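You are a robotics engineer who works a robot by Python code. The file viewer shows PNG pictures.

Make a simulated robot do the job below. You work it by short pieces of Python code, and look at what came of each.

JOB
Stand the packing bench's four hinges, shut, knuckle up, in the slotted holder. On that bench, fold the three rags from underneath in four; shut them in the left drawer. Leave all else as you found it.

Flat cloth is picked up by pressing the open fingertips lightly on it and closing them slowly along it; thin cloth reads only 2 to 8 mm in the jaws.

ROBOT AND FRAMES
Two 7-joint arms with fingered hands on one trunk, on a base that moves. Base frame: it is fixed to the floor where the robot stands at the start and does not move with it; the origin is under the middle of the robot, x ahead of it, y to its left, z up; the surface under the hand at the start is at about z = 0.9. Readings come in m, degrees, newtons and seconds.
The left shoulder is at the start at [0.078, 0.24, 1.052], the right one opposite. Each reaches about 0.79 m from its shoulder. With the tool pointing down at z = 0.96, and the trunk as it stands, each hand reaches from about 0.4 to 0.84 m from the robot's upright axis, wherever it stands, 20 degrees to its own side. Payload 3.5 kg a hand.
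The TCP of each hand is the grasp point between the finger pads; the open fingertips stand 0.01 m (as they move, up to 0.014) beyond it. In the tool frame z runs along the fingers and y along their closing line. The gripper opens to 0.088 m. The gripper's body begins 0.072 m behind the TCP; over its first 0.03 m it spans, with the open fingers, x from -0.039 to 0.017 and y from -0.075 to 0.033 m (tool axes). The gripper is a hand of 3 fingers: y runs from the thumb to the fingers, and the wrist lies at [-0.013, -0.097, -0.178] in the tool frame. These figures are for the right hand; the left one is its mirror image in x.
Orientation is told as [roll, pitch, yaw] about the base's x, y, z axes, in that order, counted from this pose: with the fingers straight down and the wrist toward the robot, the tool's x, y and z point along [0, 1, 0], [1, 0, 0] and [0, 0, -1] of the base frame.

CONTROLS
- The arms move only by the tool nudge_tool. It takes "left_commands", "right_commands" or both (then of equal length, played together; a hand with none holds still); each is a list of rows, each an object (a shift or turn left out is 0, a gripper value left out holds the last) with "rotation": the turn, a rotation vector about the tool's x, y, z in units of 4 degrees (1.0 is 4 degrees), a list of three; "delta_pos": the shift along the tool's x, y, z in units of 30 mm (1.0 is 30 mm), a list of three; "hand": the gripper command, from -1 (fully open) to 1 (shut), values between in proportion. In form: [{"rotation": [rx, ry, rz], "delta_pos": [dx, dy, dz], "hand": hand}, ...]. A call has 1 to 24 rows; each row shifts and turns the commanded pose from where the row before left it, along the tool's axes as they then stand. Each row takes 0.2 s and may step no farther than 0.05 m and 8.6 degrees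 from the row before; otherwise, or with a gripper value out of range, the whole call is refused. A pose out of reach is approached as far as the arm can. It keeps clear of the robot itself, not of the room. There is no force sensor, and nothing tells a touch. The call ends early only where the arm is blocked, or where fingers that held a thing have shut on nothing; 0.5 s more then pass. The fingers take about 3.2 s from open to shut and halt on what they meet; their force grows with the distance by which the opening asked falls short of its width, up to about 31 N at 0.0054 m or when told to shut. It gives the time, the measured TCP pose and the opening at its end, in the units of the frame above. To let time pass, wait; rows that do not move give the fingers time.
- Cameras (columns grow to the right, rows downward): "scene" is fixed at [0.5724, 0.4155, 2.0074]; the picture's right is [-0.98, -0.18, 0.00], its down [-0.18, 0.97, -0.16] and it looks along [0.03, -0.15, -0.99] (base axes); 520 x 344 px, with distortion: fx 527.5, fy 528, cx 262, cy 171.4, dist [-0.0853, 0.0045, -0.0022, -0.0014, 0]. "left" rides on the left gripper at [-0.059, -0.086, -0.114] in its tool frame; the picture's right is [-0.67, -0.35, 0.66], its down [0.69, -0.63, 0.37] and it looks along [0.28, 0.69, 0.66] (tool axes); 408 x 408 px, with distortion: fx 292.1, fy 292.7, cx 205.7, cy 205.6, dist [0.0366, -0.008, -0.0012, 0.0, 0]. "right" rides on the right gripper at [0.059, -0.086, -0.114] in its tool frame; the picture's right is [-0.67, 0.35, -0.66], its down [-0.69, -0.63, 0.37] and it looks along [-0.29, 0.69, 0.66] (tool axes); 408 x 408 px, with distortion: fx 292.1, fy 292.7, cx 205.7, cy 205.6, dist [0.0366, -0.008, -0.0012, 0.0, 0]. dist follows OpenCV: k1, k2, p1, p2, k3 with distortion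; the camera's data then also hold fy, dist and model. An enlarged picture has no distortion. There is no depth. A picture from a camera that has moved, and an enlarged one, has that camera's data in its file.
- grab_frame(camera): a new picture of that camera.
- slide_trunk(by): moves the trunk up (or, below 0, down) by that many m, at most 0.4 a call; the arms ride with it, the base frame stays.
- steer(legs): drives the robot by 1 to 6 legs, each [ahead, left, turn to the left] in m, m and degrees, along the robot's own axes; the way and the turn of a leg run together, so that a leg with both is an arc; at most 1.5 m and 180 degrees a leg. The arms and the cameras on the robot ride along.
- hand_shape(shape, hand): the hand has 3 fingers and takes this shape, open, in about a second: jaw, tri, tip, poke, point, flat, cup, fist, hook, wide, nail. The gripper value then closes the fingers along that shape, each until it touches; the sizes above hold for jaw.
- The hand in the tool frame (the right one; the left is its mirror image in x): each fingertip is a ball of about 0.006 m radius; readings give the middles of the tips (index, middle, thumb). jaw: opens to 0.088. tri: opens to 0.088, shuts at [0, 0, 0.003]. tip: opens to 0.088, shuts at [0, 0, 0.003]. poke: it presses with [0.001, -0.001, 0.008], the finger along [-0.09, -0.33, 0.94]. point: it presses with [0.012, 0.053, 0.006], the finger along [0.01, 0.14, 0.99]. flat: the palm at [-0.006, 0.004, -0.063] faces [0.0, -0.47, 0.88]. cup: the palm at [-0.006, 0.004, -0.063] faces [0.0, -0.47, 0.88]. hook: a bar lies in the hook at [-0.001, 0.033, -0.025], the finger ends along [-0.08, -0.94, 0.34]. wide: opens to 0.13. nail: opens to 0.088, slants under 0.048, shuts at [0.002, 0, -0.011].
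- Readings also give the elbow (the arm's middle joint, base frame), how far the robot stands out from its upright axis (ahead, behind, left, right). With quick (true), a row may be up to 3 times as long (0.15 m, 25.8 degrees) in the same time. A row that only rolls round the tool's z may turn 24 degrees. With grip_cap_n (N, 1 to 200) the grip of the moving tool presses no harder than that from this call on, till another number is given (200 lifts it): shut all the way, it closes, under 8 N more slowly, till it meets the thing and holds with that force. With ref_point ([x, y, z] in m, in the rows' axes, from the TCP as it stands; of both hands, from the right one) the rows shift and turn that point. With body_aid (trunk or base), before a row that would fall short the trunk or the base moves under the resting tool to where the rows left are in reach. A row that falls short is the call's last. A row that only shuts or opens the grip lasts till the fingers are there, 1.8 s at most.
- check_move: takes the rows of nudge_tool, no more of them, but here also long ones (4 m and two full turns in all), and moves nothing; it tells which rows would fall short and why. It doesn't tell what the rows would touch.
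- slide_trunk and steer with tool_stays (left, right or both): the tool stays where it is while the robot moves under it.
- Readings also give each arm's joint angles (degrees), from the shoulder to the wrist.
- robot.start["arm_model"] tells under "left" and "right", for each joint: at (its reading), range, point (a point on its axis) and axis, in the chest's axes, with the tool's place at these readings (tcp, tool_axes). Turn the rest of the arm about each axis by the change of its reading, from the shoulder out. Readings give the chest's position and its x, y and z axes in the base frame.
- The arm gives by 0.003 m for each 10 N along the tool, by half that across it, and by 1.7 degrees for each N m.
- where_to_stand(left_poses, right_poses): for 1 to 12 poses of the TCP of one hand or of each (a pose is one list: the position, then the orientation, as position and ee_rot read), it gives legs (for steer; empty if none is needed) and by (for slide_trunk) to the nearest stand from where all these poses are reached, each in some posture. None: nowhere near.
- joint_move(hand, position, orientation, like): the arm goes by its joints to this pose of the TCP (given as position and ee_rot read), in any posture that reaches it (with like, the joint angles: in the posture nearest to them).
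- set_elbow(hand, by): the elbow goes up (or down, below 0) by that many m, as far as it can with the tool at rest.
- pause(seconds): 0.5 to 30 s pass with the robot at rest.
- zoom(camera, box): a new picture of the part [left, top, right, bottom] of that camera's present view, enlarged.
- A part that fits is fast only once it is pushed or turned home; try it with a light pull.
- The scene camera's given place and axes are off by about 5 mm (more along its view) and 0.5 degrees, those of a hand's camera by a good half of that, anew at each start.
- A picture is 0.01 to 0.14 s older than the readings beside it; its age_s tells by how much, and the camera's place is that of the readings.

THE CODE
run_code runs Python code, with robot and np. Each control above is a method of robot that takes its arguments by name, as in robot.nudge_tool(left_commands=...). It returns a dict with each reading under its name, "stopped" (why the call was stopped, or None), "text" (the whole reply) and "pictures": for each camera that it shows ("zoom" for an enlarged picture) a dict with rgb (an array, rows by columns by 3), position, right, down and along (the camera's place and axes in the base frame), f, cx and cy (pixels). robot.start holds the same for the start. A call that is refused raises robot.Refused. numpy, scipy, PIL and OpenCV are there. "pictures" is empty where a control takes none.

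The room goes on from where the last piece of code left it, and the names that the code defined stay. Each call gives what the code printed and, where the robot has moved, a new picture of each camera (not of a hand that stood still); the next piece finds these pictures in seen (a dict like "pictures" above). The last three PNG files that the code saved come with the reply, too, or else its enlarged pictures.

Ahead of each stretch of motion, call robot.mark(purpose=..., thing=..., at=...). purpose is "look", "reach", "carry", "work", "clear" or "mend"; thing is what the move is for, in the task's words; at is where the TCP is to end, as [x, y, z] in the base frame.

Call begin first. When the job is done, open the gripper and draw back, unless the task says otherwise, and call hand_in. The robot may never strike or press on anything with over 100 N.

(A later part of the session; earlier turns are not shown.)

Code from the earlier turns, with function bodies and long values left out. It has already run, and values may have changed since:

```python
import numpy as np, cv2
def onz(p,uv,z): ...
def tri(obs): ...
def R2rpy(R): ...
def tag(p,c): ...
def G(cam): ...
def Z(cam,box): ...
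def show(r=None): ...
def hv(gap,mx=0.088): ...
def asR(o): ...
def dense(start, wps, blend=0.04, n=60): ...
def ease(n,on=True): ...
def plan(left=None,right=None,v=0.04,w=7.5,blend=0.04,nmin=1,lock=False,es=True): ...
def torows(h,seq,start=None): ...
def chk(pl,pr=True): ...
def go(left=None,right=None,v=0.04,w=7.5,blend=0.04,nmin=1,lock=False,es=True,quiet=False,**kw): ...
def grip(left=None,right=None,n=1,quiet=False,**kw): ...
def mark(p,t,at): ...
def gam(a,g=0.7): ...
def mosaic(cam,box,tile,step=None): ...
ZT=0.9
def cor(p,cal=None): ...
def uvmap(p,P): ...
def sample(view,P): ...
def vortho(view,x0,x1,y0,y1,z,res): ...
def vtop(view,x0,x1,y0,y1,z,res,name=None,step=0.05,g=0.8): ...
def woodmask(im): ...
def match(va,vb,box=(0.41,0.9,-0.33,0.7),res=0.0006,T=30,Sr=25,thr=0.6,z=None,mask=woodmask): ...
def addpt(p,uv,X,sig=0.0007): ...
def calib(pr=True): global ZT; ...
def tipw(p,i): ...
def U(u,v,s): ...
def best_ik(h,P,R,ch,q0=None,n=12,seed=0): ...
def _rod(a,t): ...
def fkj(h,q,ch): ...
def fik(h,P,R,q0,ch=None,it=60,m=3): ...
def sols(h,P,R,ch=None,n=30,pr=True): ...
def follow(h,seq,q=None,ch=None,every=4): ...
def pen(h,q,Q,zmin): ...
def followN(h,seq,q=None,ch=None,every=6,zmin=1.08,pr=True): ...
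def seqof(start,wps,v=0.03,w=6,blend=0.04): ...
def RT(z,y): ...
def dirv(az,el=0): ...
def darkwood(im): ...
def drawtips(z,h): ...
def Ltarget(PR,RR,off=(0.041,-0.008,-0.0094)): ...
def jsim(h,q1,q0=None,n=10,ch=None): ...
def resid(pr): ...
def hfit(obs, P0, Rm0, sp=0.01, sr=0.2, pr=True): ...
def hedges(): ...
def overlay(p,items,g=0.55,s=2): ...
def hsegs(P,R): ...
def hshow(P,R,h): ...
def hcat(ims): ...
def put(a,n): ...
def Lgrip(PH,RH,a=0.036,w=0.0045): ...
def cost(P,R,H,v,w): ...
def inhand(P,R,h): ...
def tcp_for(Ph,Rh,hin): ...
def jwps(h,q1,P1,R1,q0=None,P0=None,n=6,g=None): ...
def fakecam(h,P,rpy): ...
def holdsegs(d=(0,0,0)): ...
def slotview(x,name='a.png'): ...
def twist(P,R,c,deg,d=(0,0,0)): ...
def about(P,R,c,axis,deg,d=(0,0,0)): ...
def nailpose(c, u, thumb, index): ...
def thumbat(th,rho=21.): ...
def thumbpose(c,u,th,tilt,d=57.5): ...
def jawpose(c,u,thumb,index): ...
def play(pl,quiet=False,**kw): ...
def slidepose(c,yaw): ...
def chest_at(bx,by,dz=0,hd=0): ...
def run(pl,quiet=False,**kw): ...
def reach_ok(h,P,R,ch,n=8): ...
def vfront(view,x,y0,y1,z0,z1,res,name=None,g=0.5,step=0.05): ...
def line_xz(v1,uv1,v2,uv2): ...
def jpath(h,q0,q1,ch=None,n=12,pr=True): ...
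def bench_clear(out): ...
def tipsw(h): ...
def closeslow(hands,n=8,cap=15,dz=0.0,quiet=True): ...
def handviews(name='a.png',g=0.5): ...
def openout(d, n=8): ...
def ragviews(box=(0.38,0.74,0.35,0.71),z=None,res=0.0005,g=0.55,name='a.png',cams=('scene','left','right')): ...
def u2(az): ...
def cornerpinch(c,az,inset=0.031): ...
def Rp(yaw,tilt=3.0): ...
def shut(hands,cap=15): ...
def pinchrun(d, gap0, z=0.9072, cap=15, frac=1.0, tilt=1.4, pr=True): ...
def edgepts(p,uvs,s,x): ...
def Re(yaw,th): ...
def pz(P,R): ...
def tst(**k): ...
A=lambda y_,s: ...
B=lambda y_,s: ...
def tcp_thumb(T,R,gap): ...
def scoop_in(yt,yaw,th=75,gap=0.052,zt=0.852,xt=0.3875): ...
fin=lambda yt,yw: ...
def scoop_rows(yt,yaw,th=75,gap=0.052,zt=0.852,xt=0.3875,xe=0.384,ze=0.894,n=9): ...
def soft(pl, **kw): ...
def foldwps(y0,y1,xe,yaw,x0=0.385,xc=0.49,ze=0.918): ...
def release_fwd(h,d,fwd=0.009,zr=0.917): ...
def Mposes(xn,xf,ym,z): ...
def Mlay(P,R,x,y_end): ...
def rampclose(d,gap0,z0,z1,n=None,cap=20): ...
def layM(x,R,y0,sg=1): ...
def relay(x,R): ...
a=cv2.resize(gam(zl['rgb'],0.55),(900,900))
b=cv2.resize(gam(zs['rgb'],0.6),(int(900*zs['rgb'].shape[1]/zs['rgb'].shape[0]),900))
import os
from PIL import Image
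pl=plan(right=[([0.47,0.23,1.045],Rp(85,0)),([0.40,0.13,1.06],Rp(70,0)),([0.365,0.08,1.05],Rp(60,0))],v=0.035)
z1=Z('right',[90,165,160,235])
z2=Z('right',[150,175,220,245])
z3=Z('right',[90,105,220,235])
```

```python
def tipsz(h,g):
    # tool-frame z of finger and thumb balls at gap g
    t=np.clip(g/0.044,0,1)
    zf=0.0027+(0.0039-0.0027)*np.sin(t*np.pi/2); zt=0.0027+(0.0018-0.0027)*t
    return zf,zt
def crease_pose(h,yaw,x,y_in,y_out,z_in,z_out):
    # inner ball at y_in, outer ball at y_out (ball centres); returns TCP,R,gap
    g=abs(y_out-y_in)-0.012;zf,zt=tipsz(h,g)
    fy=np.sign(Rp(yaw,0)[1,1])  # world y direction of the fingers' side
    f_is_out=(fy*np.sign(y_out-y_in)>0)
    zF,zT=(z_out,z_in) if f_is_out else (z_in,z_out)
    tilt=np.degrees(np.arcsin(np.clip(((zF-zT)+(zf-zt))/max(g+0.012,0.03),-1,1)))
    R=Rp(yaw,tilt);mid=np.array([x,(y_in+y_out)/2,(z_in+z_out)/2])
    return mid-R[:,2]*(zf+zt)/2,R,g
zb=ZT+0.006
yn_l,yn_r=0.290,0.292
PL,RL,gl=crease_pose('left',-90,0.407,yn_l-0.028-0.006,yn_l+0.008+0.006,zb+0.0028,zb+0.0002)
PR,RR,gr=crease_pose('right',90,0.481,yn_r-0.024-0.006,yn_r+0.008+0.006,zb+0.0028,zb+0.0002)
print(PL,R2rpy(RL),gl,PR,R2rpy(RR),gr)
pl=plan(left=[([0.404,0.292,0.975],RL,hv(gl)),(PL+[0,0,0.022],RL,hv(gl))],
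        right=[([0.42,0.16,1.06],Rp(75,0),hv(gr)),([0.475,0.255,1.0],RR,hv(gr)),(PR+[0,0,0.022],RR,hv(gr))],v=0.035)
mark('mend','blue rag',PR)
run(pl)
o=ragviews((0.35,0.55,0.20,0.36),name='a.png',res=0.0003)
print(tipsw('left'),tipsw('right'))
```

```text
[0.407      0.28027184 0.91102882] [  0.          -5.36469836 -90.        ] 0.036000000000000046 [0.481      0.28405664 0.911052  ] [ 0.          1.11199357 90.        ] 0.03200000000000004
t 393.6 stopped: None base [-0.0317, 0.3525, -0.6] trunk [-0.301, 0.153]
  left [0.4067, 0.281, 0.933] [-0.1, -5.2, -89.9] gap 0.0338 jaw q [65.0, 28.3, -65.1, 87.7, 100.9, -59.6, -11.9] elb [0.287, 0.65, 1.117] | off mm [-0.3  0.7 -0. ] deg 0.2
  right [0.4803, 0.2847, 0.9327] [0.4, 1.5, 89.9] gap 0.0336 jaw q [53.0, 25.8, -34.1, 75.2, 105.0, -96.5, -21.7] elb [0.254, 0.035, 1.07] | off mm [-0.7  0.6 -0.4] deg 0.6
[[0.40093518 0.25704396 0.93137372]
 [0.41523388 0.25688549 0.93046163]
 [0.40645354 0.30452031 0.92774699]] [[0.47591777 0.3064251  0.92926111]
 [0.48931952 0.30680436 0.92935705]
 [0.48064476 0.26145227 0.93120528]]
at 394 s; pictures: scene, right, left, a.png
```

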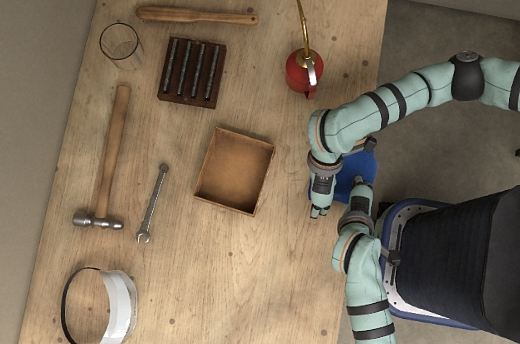

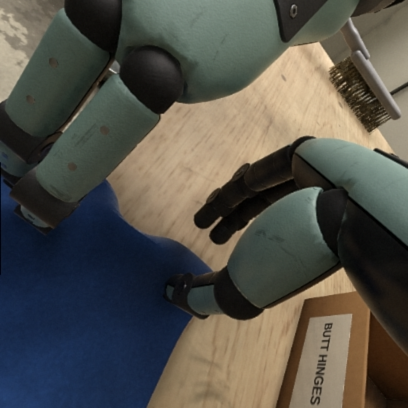

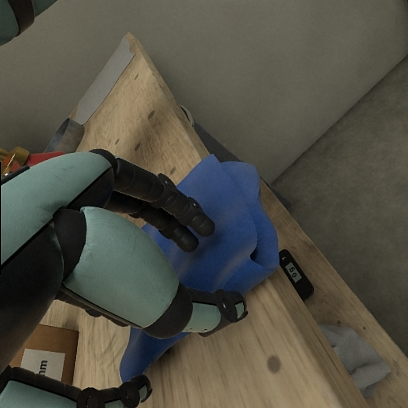

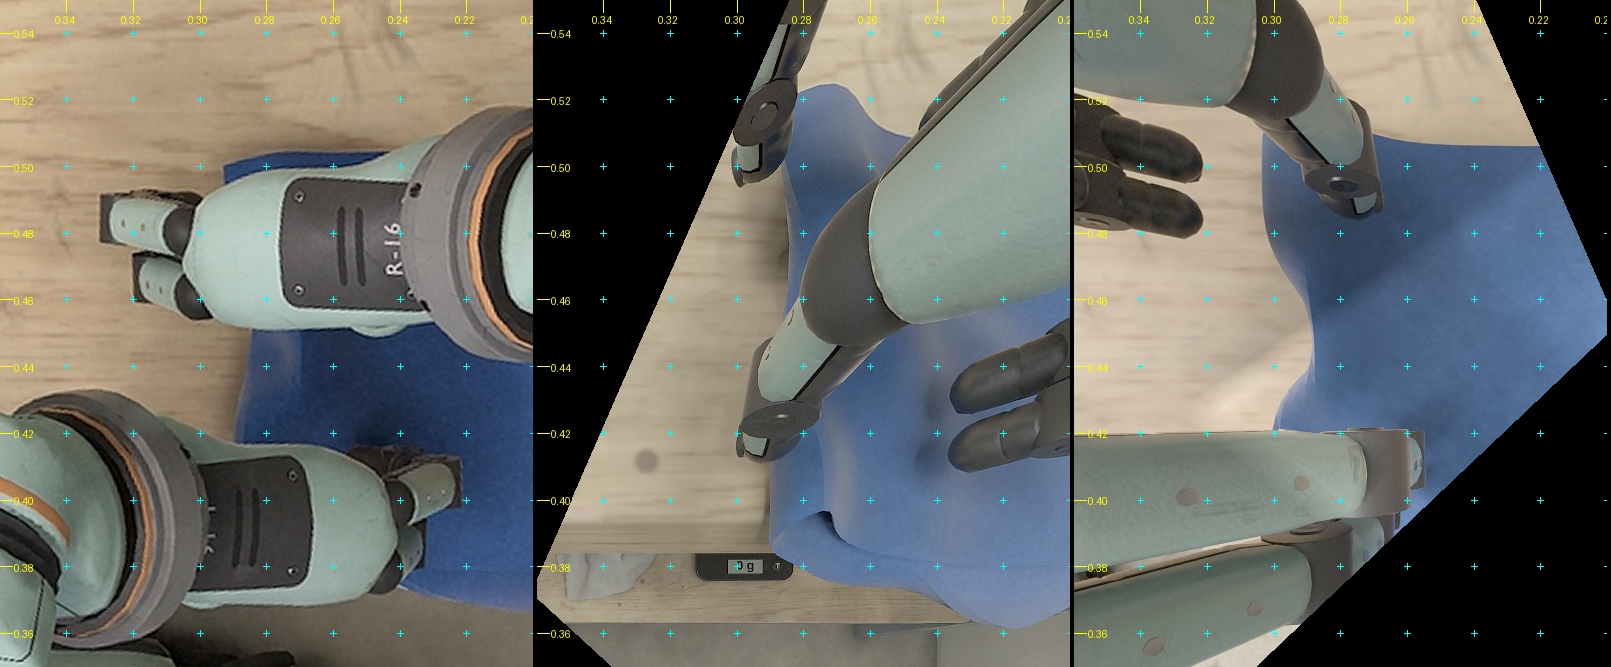

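```python
def crease_rows(h,yaw,x,yi0,yo0,yi1,zi0,zi1,zo0,zo1,n=6,sg=1):
    s=[]
    for i in range(n+1):
        t=i/n;yi=yi0+(yi1-yi0)*t;yo=yo0+(yi1+sg*0.014-yo0)*t
        P,R,g=crease_pose(h,yaw,x,yi,yo,zi0+(zi1-zi0)*t,zo0+(zo1-zo0)*t*t)
        s.append((P,R,hv(g) if i<n else 1.0))
    return s
sl=crease_rows('left',-90,0.407,0.2615,0.3045,0.276,zb+0.0035,zb+0.003,zb+0.0004,zb+0.002)
sr=crease_rows('right',90,0.4815,0.2665,0.3065,0.268,zb+0.003,zb+0.003,zb+0.0002,zb+0.002)
for s in (sl,sr):
    for P,R,h in s: print(P.round(4),np.round(R2rpy(R),1),round(h,2))
pl={h:[(s[0][0]+[0,0,0.008],s[0][1],s[0][2]),s[0],s[0]]+s[1:]+[s[-1]]*3 for h,s in (('left',sl),('right',sr))}
r=soft(pl,grip_cap_n=20)
o=ragviews((0.33,0.55,0.13,0.35),name='a.png',res=0.0004)
handviews('b.png');
```

```text
[0.407  0.2833 0.9115] [  0.   -6.4 -90. ] 0.3
[0.407  0.2833 0.9115] [  0.   -6.7 -90. ] 0.41
[0.407  0.2833 0.9115] [  0.   -6.9 -90. ] 0.52
[0.407  0.2833 0.9115] [  0.   -6.6 -90. ] 0.63
[0.407  0.2833 0.9116] [  0.   -5.3 -90. ] 0.73
[0.407  0.2832 0.9117] [  0.   -3.8 -90. ] 0.84
[0.407  0.2831 0.9119] [  0.   -2.2 -90. ] 1.0
[0.4815 0.2866 0.9112] [ 0.   1.7 90. ] 0.36
[0.4815 0.2847 0.9112] [ 0.   2.2 90. ] 0.46
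[0.4815 0.2828 0.9112] [ 0.   2.6 90. ] 0.56
[0.4815 0.2809 0.9113] [ 0.   2.7 90. ] 0.66
[0.4815 0.279  0.9114] [ 0.   2.6 90. ] 0.76
[0.4815 0.277  0.9116] [ 0.   2.2 90. ] 0.86
[0.4815 0.2751 0.9119] [ 0.   1.7 90. ] 1.0
left gap 0.0092 tips [[-7.5, 9.1, 2.5], [9.4, 10.0, 2.5], [-0.5, -4.8, -0.2]] [0.4071 0.283  0.9134] off [ 0.1 -0.1  1.5] q [65.0, 26.7, -66.8, 85.3, 99.6, -60.4, -11.6]
right gap 0.0057 tips [[10.6, 5.9, 1.7], [-9.8, 8.8, 2.9], [0.9, -3.7, -0.5]] [0.4804 0.2751 0.9126] off [-1.1  0.   0.7] q [51.4, 25.6, -34.1, 73.4, 103.8, -95.3, -25.0]
at 396 s; pictures: scene, right, left, a.png, b.png
```

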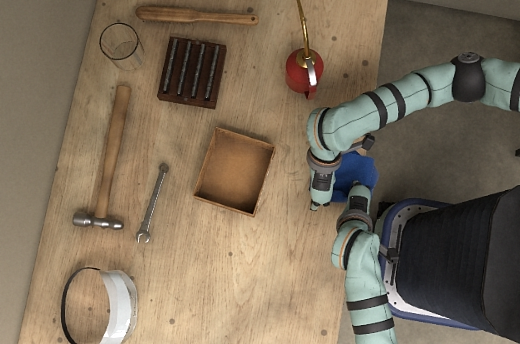

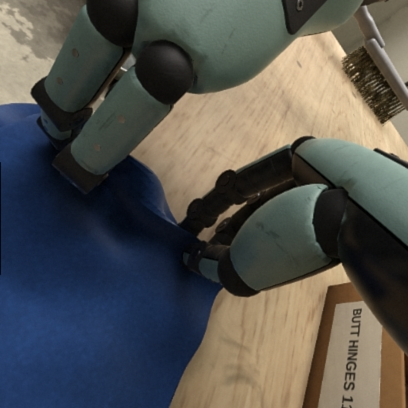

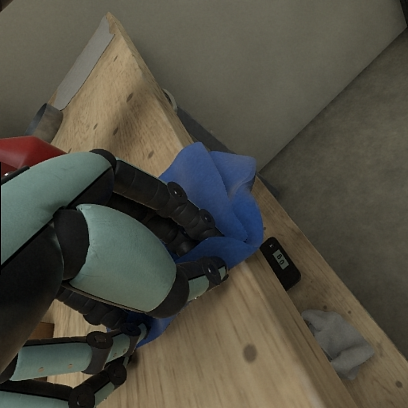

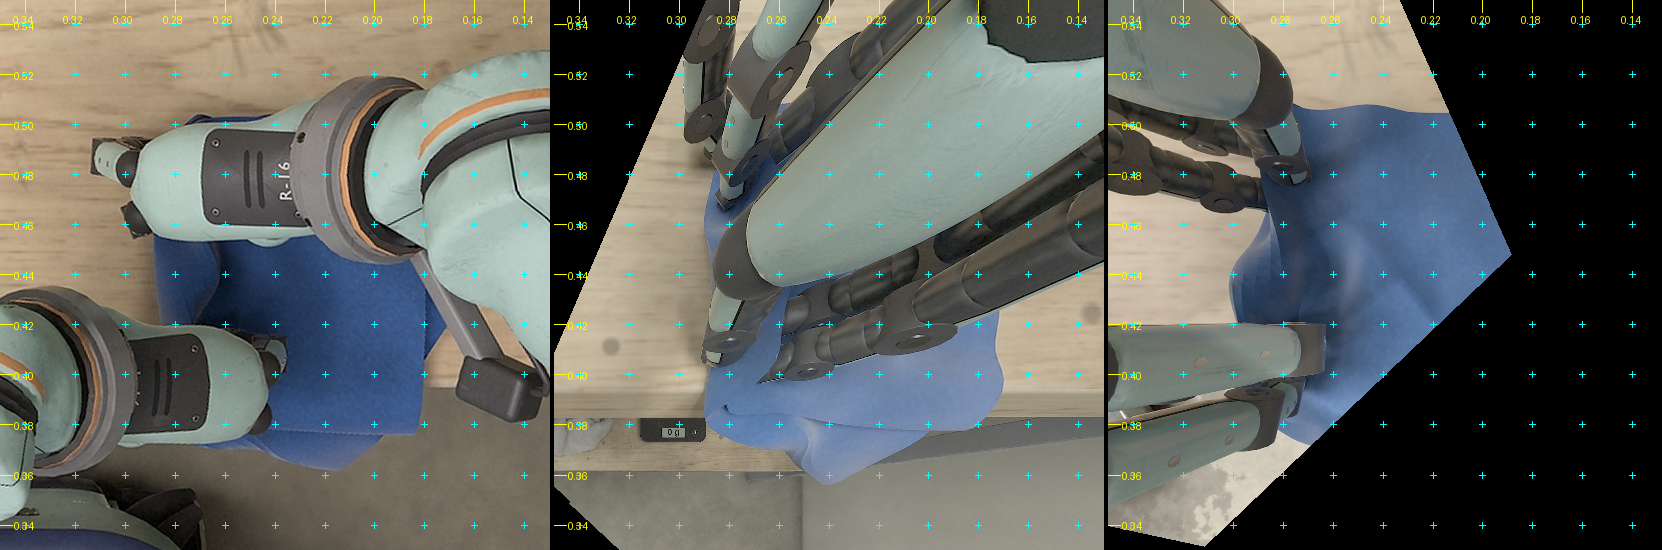

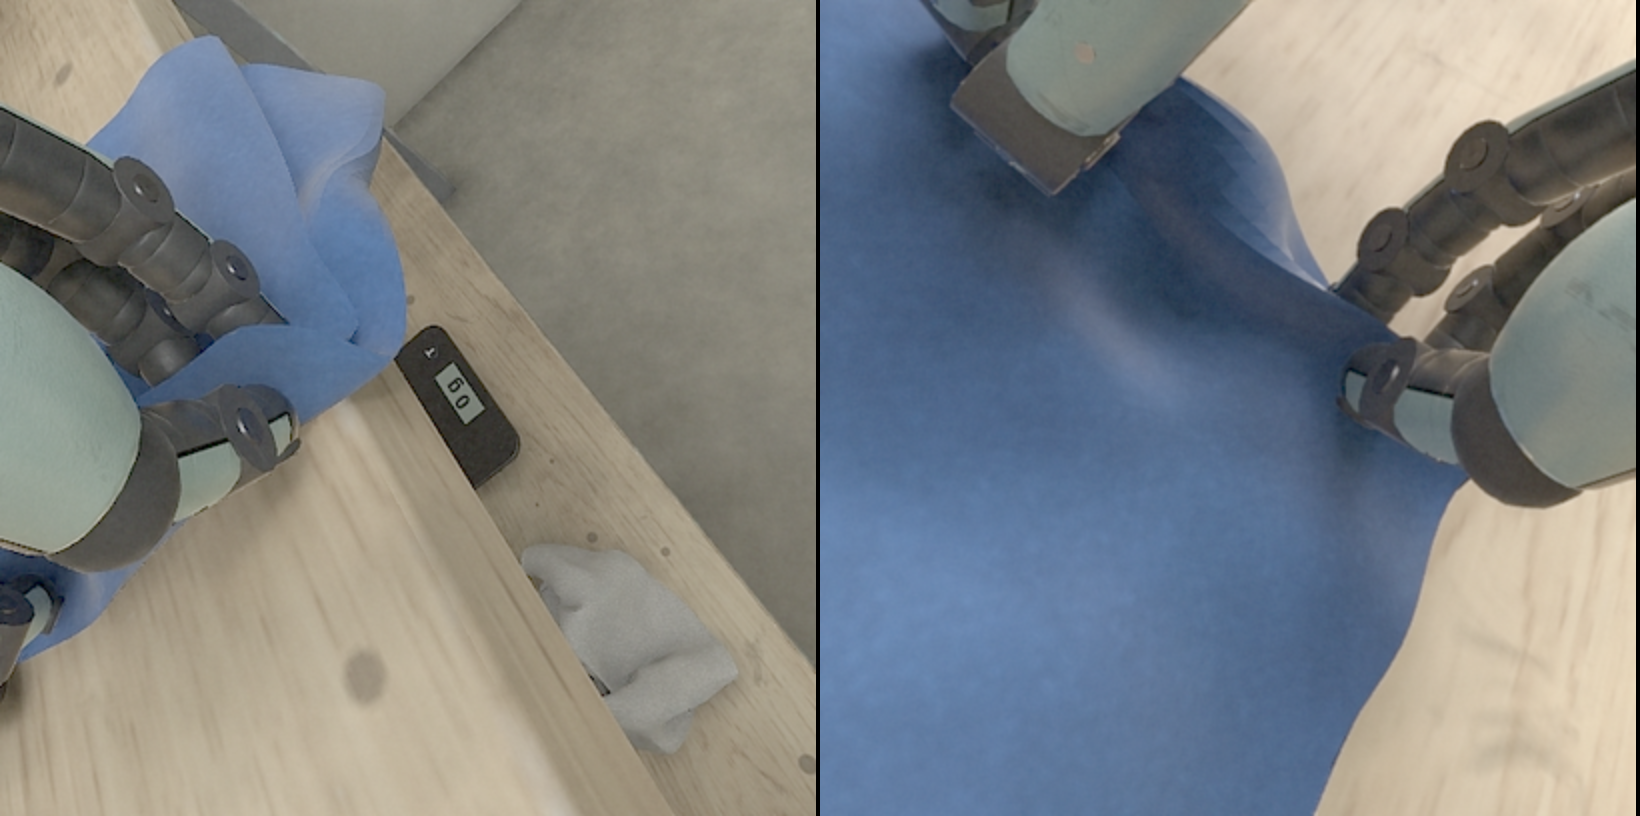

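```python
Rl,Rr=Rp(-90,0),Rp(90,0)
def liftM(x,R,y1=0.14):
    return [([x,0.272,0.935],R),([x,0.215,1.01],R),([x,y1+0.02,1.06],R),([x,y1,1.065],R)]
pl=plan(left=liftM(0.405,Rl),right=liftM(0.483,Rr),v=0.025,lock=True,blend=0.015)
print(chk(pl,pr=False)['text'][:100])
mark('mend','blue rag',[0.405,0.14,1.065])
r=soft(pl)
ims=[G(c)['rgb'] for c in ('left','right')]
put(hcat([cv2.resize(gam(i,0.55),None,fx=2,fy=2) for i in ims]),'b.png')
zs=Z('scene',[300,100,420,180]);put(cv2.resize(gam(zs['rgb'],0.6),None,fx=2,fy=2),'a.png')
```

```text
every row is in reach
left fingertips at the last pose, as now bent (base frame): [[0.397, 0.131, 1.
left gap 0.0055 tips [[-6.9, 7.9, 2.9], [9.3, 8.8, 2.7], [-0.4, -6.8, 1.1]] [0.4055 0.1392 1.0649] off [ 0.5 -0.8 -0.1] q [90.5, 7.3, -63.3, 65.3, 110.7, -71.8, 2.1]
right gap 0.0023 tips [[1.9, 3.9, 2.8], [-9.0, 11.2, 3.8], [-7.4, 0.3, -1.0]] [0.4825 0.1396 1.0653] off [-0.5 -0.4  0.3] q [57.9, 48.1, -26.8, 80.7, 133.4, -113.1, -16.7]
at 400 s; pictures: scene, right, left, b.png, a.png
```

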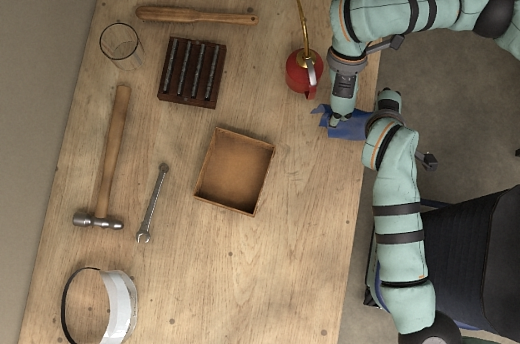

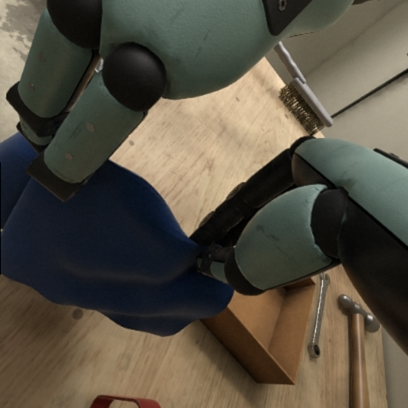

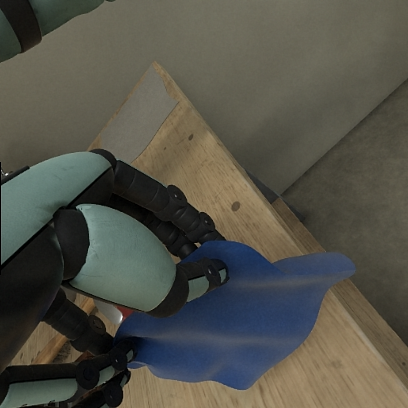

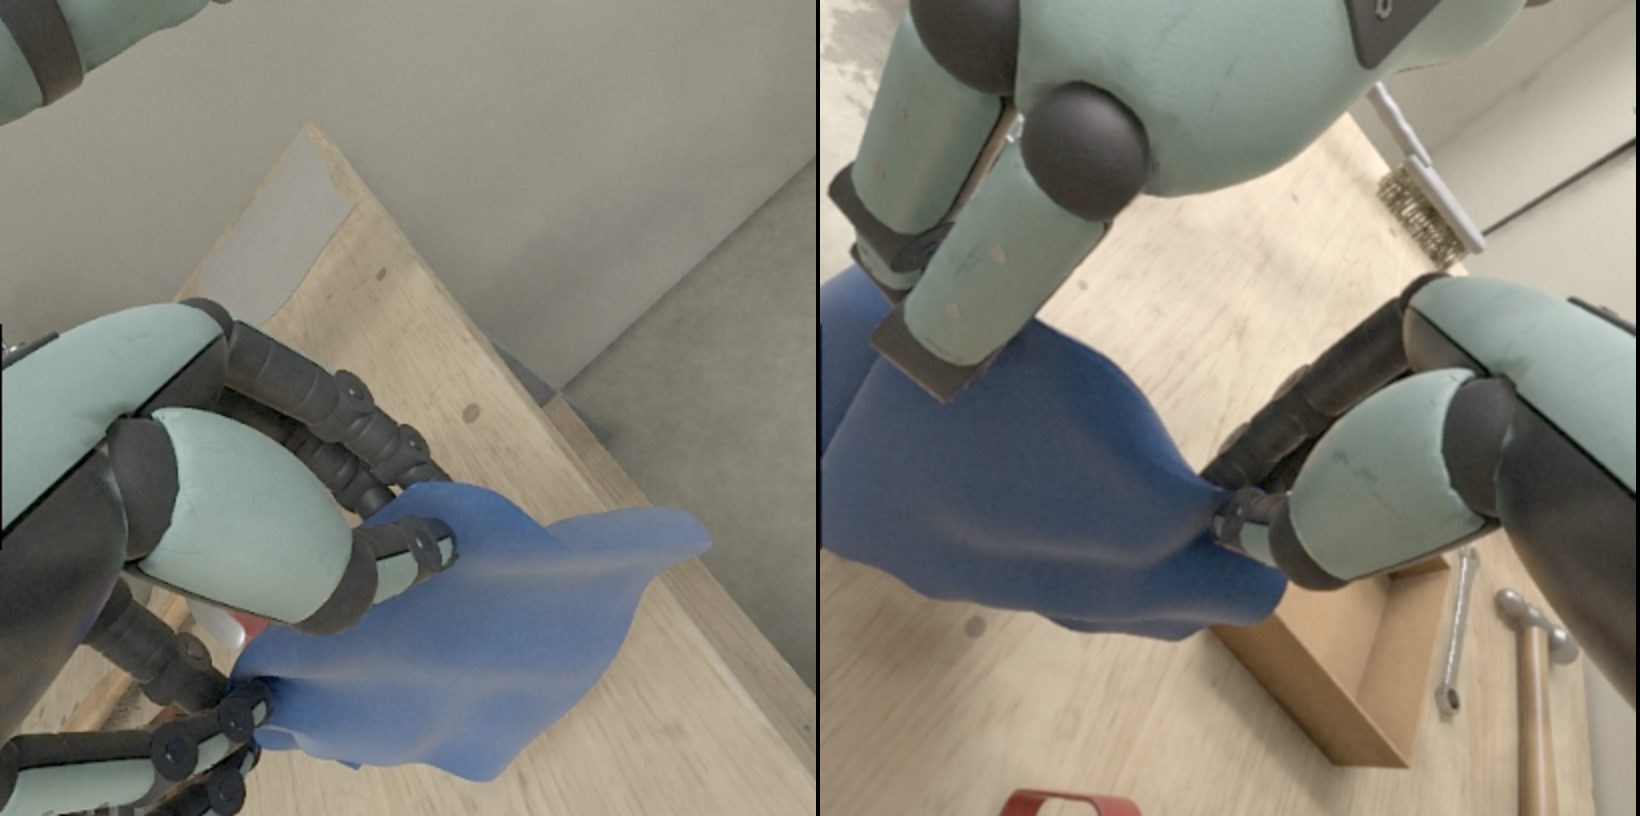

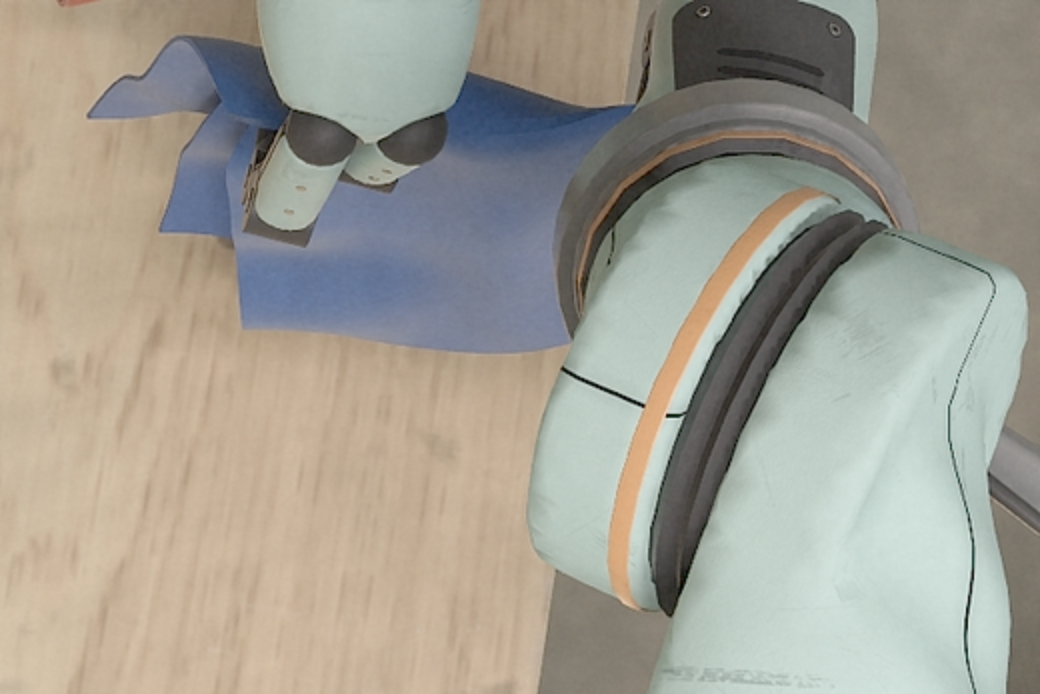

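```python
pl_,pr_=G('left'),G('right')
zl=Z('left',[100,220,370,407]);zr=Z('right',[0,130,260,360])
print(zl['rgb'].shape,zr['rgb'].shape)
put(hcat([cv2.resize(gam(z['rgb'],0.5),None,fx=2.3,fy=2.3,interpolation=cv2.INTER_CUBIC) for z in (zl,zr)]),'b.png')
print(tri([(cor(pl_),(487/2,778/2)),(cor(zs),U(243,328,2))]))
print(tri([(cor(pl_),(358/2,768/2)),(cor(zs),U(160,232,2))]))
print(tri([(cor(pl_),(358/2,768/2)),(cor(zs),U(88,118,2))]))
for z in (0.95,0.97,0.99): print(onz(cor(pl_),(705/2,540/2),z), onz(cor(zs),U(88,118,2),z),onz(cor(zs),U(160,232,2),z))
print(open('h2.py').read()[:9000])
```

```text
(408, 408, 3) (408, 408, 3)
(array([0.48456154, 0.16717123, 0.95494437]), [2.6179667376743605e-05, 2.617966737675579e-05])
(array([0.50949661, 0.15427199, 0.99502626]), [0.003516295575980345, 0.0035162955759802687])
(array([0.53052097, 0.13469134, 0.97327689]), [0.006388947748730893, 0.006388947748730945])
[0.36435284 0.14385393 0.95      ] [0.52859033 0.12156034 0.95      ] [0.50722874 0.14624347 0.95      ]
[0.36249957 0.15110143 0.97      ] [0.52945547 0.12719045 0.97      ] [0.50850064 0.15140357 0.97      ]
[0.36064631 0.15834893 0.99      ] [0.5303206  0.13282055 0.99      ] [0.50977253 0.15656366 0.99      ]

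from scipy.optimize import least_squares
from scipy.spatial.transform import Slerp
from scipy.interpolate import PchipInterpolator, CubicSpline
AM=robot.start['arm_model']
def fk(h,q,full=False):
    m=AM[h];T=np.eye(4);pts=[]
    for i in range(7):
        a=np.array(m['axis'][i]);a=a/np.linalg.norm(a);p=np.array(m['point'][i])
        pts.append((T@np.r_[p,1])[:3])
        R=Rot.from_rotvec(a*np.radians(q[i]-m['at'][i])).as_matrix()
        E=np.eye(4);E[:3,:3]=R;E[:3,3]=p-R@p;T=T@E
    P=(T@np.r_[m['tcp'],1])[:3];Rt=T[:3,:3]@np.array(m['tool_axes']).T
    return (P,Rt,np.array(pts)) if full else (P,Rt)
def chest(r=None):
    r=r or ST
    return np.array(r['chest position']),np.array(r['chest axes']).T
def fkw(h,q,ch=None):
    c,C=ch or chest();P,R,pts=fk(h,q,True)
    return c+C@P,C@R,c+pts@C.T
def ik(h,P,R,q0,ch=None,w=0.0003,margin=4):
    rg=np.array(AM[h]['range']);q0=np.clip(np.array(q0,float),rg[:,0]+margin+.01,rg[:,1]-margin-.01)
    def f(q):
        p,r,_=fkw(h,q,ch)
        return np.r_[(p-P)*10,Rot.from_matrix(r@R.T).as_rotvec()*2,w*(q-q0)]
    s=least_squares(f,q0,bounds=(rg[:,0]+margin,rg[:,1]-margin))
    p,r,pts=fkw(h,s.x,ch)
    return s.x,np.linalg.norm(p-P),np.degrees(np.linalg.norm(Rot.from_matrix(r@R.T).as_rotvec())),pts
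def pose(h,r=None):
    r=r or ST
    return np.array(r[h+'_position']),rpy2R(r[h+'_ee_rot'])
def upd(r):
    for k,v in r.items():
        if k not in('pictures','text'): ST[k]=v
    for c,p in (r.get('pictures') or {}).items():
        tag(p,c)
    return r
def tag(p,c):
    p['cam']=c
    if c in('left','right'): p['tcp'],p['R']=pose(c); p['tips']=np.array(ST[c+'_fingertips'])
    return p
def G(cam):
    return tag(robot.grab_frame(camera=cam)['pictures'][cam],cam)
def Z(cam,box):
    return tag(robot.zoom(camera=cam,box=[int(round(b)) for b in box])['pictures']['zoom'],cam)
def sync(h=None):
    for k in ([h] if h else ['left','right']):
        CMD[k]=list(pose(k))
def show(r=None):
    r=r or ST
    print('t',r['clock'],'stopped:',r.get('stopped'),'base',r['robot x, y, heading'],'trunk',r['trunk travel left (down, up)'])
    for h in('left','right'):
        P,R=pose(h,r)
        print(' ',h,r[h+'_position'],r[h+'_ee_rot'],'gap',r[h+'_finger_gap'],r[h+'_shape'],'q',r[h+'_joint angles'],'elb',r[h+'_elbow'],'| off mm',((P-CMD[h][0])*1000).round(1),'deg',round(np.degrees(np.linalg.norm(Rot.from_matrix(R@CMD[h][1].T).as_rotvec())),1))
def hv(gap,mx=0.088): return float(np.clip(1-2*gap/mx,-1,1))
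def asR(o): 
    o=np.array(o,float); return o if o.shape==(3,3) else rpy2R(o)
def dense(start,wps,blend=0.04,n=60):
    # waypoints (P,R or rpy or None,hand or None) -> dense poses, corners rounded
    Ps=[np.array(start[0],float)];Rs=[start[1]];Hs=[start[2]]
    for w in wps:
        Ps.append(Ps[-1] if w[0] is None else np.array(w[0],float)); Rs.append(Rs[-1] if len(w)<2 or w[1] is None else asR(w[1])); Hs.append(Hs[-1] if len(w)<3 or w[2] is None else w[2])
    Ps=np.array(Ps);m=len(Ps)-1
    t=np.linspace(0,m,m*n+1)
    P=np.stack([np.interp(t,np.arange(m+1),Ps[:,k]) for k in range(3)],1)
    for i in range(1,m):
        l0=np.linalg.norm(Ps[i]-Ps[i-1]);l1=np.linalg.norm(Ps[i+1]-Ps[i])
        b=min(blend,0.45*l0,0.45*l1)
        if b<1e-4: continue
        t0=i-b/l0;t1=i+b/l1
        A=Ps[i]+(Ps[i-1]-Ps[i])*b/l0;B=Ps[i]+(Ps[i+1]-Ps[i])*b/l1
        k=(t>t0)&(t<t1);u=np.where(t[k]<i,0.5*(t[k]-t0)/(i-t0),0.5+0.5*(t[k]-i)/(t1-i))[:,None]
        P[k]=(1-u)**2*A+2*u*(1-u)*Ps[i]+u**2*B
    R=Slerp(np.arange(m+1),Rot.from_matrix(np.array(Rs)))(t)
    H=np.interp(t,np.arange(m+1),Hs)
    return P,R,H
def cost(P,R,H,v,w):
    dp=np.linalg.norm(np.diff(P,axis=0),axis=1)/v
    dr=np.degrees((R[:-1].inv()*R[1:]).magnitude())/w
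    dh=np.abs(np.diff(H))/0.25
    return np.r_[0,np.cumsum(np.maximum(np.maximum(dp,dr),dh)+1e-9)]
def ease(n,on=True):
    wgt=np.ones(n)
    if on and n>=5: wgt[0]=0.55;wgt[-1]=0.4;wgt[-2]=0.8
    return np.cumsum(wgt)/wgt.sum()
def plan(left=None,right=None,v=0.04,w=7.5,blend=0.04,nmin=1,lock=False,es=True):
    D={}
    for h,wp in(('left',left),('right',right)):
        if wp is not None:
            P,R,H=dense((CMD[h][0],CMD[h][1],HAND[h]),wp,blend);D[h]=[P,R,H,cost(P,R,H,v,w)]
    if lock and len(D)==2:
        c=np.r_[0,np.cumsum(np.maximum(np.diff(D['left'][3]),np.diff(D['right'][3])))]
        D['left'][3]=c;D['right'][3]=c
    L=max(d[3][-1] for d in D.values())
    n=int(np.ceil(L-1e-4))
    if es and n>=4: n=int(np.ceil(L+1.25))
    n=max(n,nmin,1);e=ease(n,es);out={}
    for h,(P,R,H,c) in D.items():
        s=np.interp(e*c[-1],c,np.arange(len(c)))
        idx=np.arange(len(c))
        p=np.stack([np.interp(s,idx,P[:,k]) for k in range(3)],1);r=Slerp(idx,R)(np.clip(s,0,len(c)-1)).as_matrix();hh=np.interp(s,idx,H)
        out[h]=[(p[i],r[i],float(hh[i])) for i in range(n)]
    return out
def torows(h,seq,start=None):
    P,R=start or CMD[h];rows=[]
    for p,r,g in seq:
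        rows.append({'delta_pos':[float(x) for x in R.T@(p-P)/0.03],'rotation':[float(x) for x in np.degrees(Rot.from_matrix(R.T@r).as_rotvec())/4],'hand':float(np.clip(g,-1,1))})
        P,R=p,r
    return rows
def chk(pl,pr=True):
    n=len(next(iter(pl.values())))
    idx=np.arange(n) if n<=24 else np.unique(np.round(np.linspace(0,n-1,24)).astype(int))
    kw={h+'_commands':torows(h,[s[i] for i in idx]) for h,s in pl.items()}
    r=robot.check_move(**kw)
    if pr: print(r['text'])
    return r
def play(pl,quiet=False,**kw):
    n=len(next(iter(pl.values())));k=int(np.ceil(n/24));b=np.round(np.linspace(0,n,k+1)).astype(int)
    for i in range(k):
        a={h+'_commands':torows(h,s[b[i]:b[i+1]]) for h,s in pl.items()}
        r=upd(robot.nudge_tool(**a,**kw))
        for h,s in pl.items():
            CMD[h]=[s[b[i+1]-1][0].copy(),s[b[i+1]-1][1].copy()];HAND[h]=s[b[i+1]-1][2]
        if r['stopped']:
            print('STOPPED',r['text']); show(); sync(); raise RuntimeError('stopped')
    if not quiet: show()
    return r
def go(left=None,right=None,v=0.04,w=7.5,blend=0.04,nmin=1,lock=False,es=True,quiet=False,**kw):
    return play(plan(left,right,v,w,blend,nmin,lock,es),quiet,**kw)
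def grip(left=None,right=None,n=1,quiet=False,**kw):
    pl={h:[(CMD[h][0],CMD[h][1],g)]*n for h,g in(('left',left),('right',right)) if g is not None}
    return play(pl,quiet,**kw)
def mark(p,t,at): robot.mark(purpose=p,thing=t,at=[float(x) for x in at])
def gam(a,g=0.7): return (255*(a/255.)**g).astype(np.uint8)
at 400 s; pictures: b.png
```

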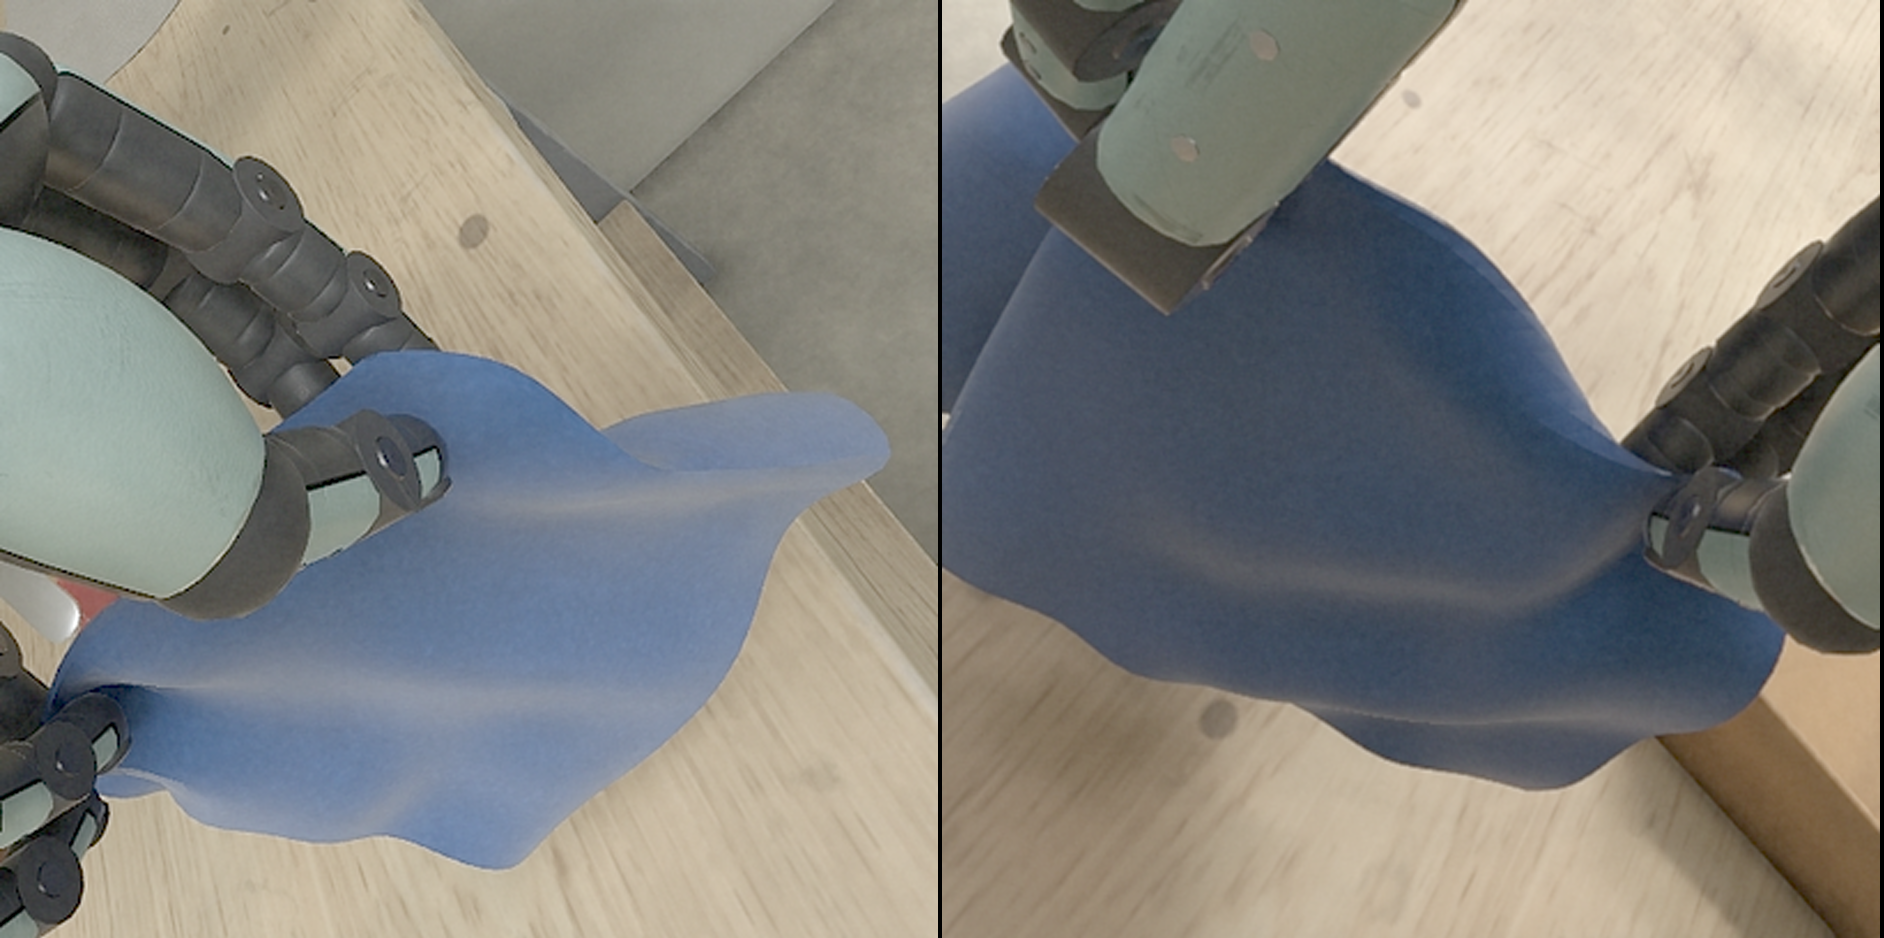

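```python
fs=sorted(os.listdir('pics'),key=lambda f:os.path.getmtime('pics/'+f));print(len(fs),fs[-70:])
```

```text
2606 ['305_zoom.png', '628_zoom.json', '743_right.png', '1164_zoom.png', '976_zoom.json', '692_right.png', '523_zoom.json', '730_zoom.png', '586_zoom.png', '1250_zoom.json', '970_zoom.png', '394_zoom.png', '1300_left.png', '1279_zoom.json', '724_zoom.png', '490_scene.json', '562_zoom.json', '1281_zoom.json', '1294_zoom.png', '068_zoom.json', '277_left.json', '980_zoom.png', '855_zoom.json', '437_left.json', '377_zoom.json', '911_zoom.json', '757_zoom.json', '252_left.png', '000_right.json', '509_zoom.json', '797_zoom.png', '1062_scene.json', '506_zoom.json', '382_right.json', '372_zoom.json', '824_zoom.json', '398_right.json', '125_zoom.json', '713_left.json', '918_right.png', '913_scene.png', '833_zoom.png', '631_left.png', '086_zoom.png', '1306_scene.png', '955_zoom.json', '294_zoom.png', '605_left.json', '723_zoom.png', '267_left.json', '683_scene.json', '1240_zoom.json', '683_scene.png', '131_zoom.json', '1218_zoom.json', '331_zoom.png', '346_zoom.json', '640_zoom.png', '031_zoom.png', '636_right.png', '935_zoom.json', '542_zoom.png', '877_scene.json', '636_scene.png', '1166_zoom.png', '835_right.png', '840_scene.png', '588_left.json', '564_zoom.json', '123_zoom.png']
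at 400 s; pictures: none, as the robot has not moved
```

```python
sc_=sorted([int(f.split('_')[0]) for f in os.listdir('pics') if f.endswith('_scene.png')])[-48:]
print(sc_)
tiles=[]
for n in sc_[:32]:
    a=np.array(Image.open(f'pics/{n:03d}_scene.png').convert('RGB'))[170:344,200:420].copy()
    cv2.putText(a,str(n),(2,14),0,0.5,(255,255,0),1);tiles.append(a)
put(np.vstack([np.hstack(tiles[i:i+8]) for i in range(0,32,8)]),'a.png')
```

```text
[875, 877, 879, 884, 888, 913, 918, 923, 926, 929, 957, 962, 966, 991, 996, 1000, 1002, 1005, 1030, 1040, 1048, 1054, 1059, 1062, 1089, 1094, 1113, 1118, 1120, 1128, 1132, 1137, 1143, 1149, 1152, 1177, 1179, 1181, 1206, 1209, 1231, 1236, 1251, 1257, 1273, 1275, 1300, 1306]
at 400 s; pictures: a.png
```

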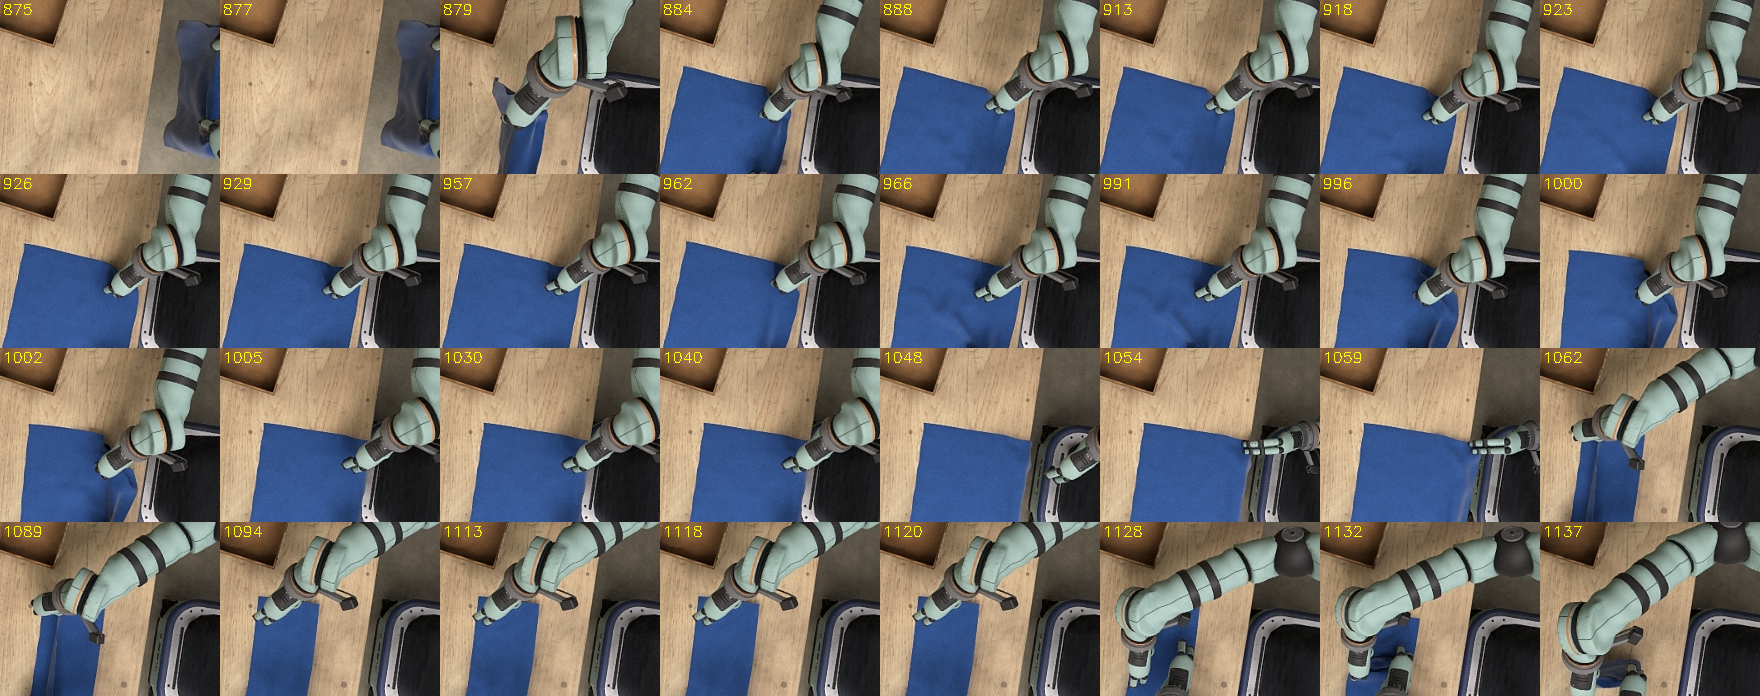

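```python
import json
fs=sorted([f for f in os.listdir('pics') if f.endswith('.png') and 1119<=int(f.split('_')[0])<=1142],key=lambda f:int(f.split('_')[0]));print(fs)
tiles=[]
for f in fs:
    a=cv2.resize(gam(np.array(Image.open('pics/'+f).convert('RGB')),0.6),(320,320));cv2.putText(a,f,(2,14),0,0.5,(255,255,0),1);tiles.append(a)
while len(tiles)%6: tiles.append(tiles[0]*0)
put(np.vstack([np.hstack(tiles[i:i+6]) for i in range(0,len(tiles),6)]),'a.png')
```

```text
['1120_right.png', '1120_left.png', '1120_scene.png', '1126_left.png', '1127_right.png', '1128_right.png', '1128_scene.png', '1128_left.png', '1130_left.png', '1131_right.png', '1132_right.png', '1132_left.png', '1132_scene.png', '1135_left.png', '1136_right.png', '1137_left.png', '1137_right.png', '1137_scene.png', '1138_zoom.png', '1139_zoom.png', '1140_zoom.png']
at 400 s; pictures: a.png
```

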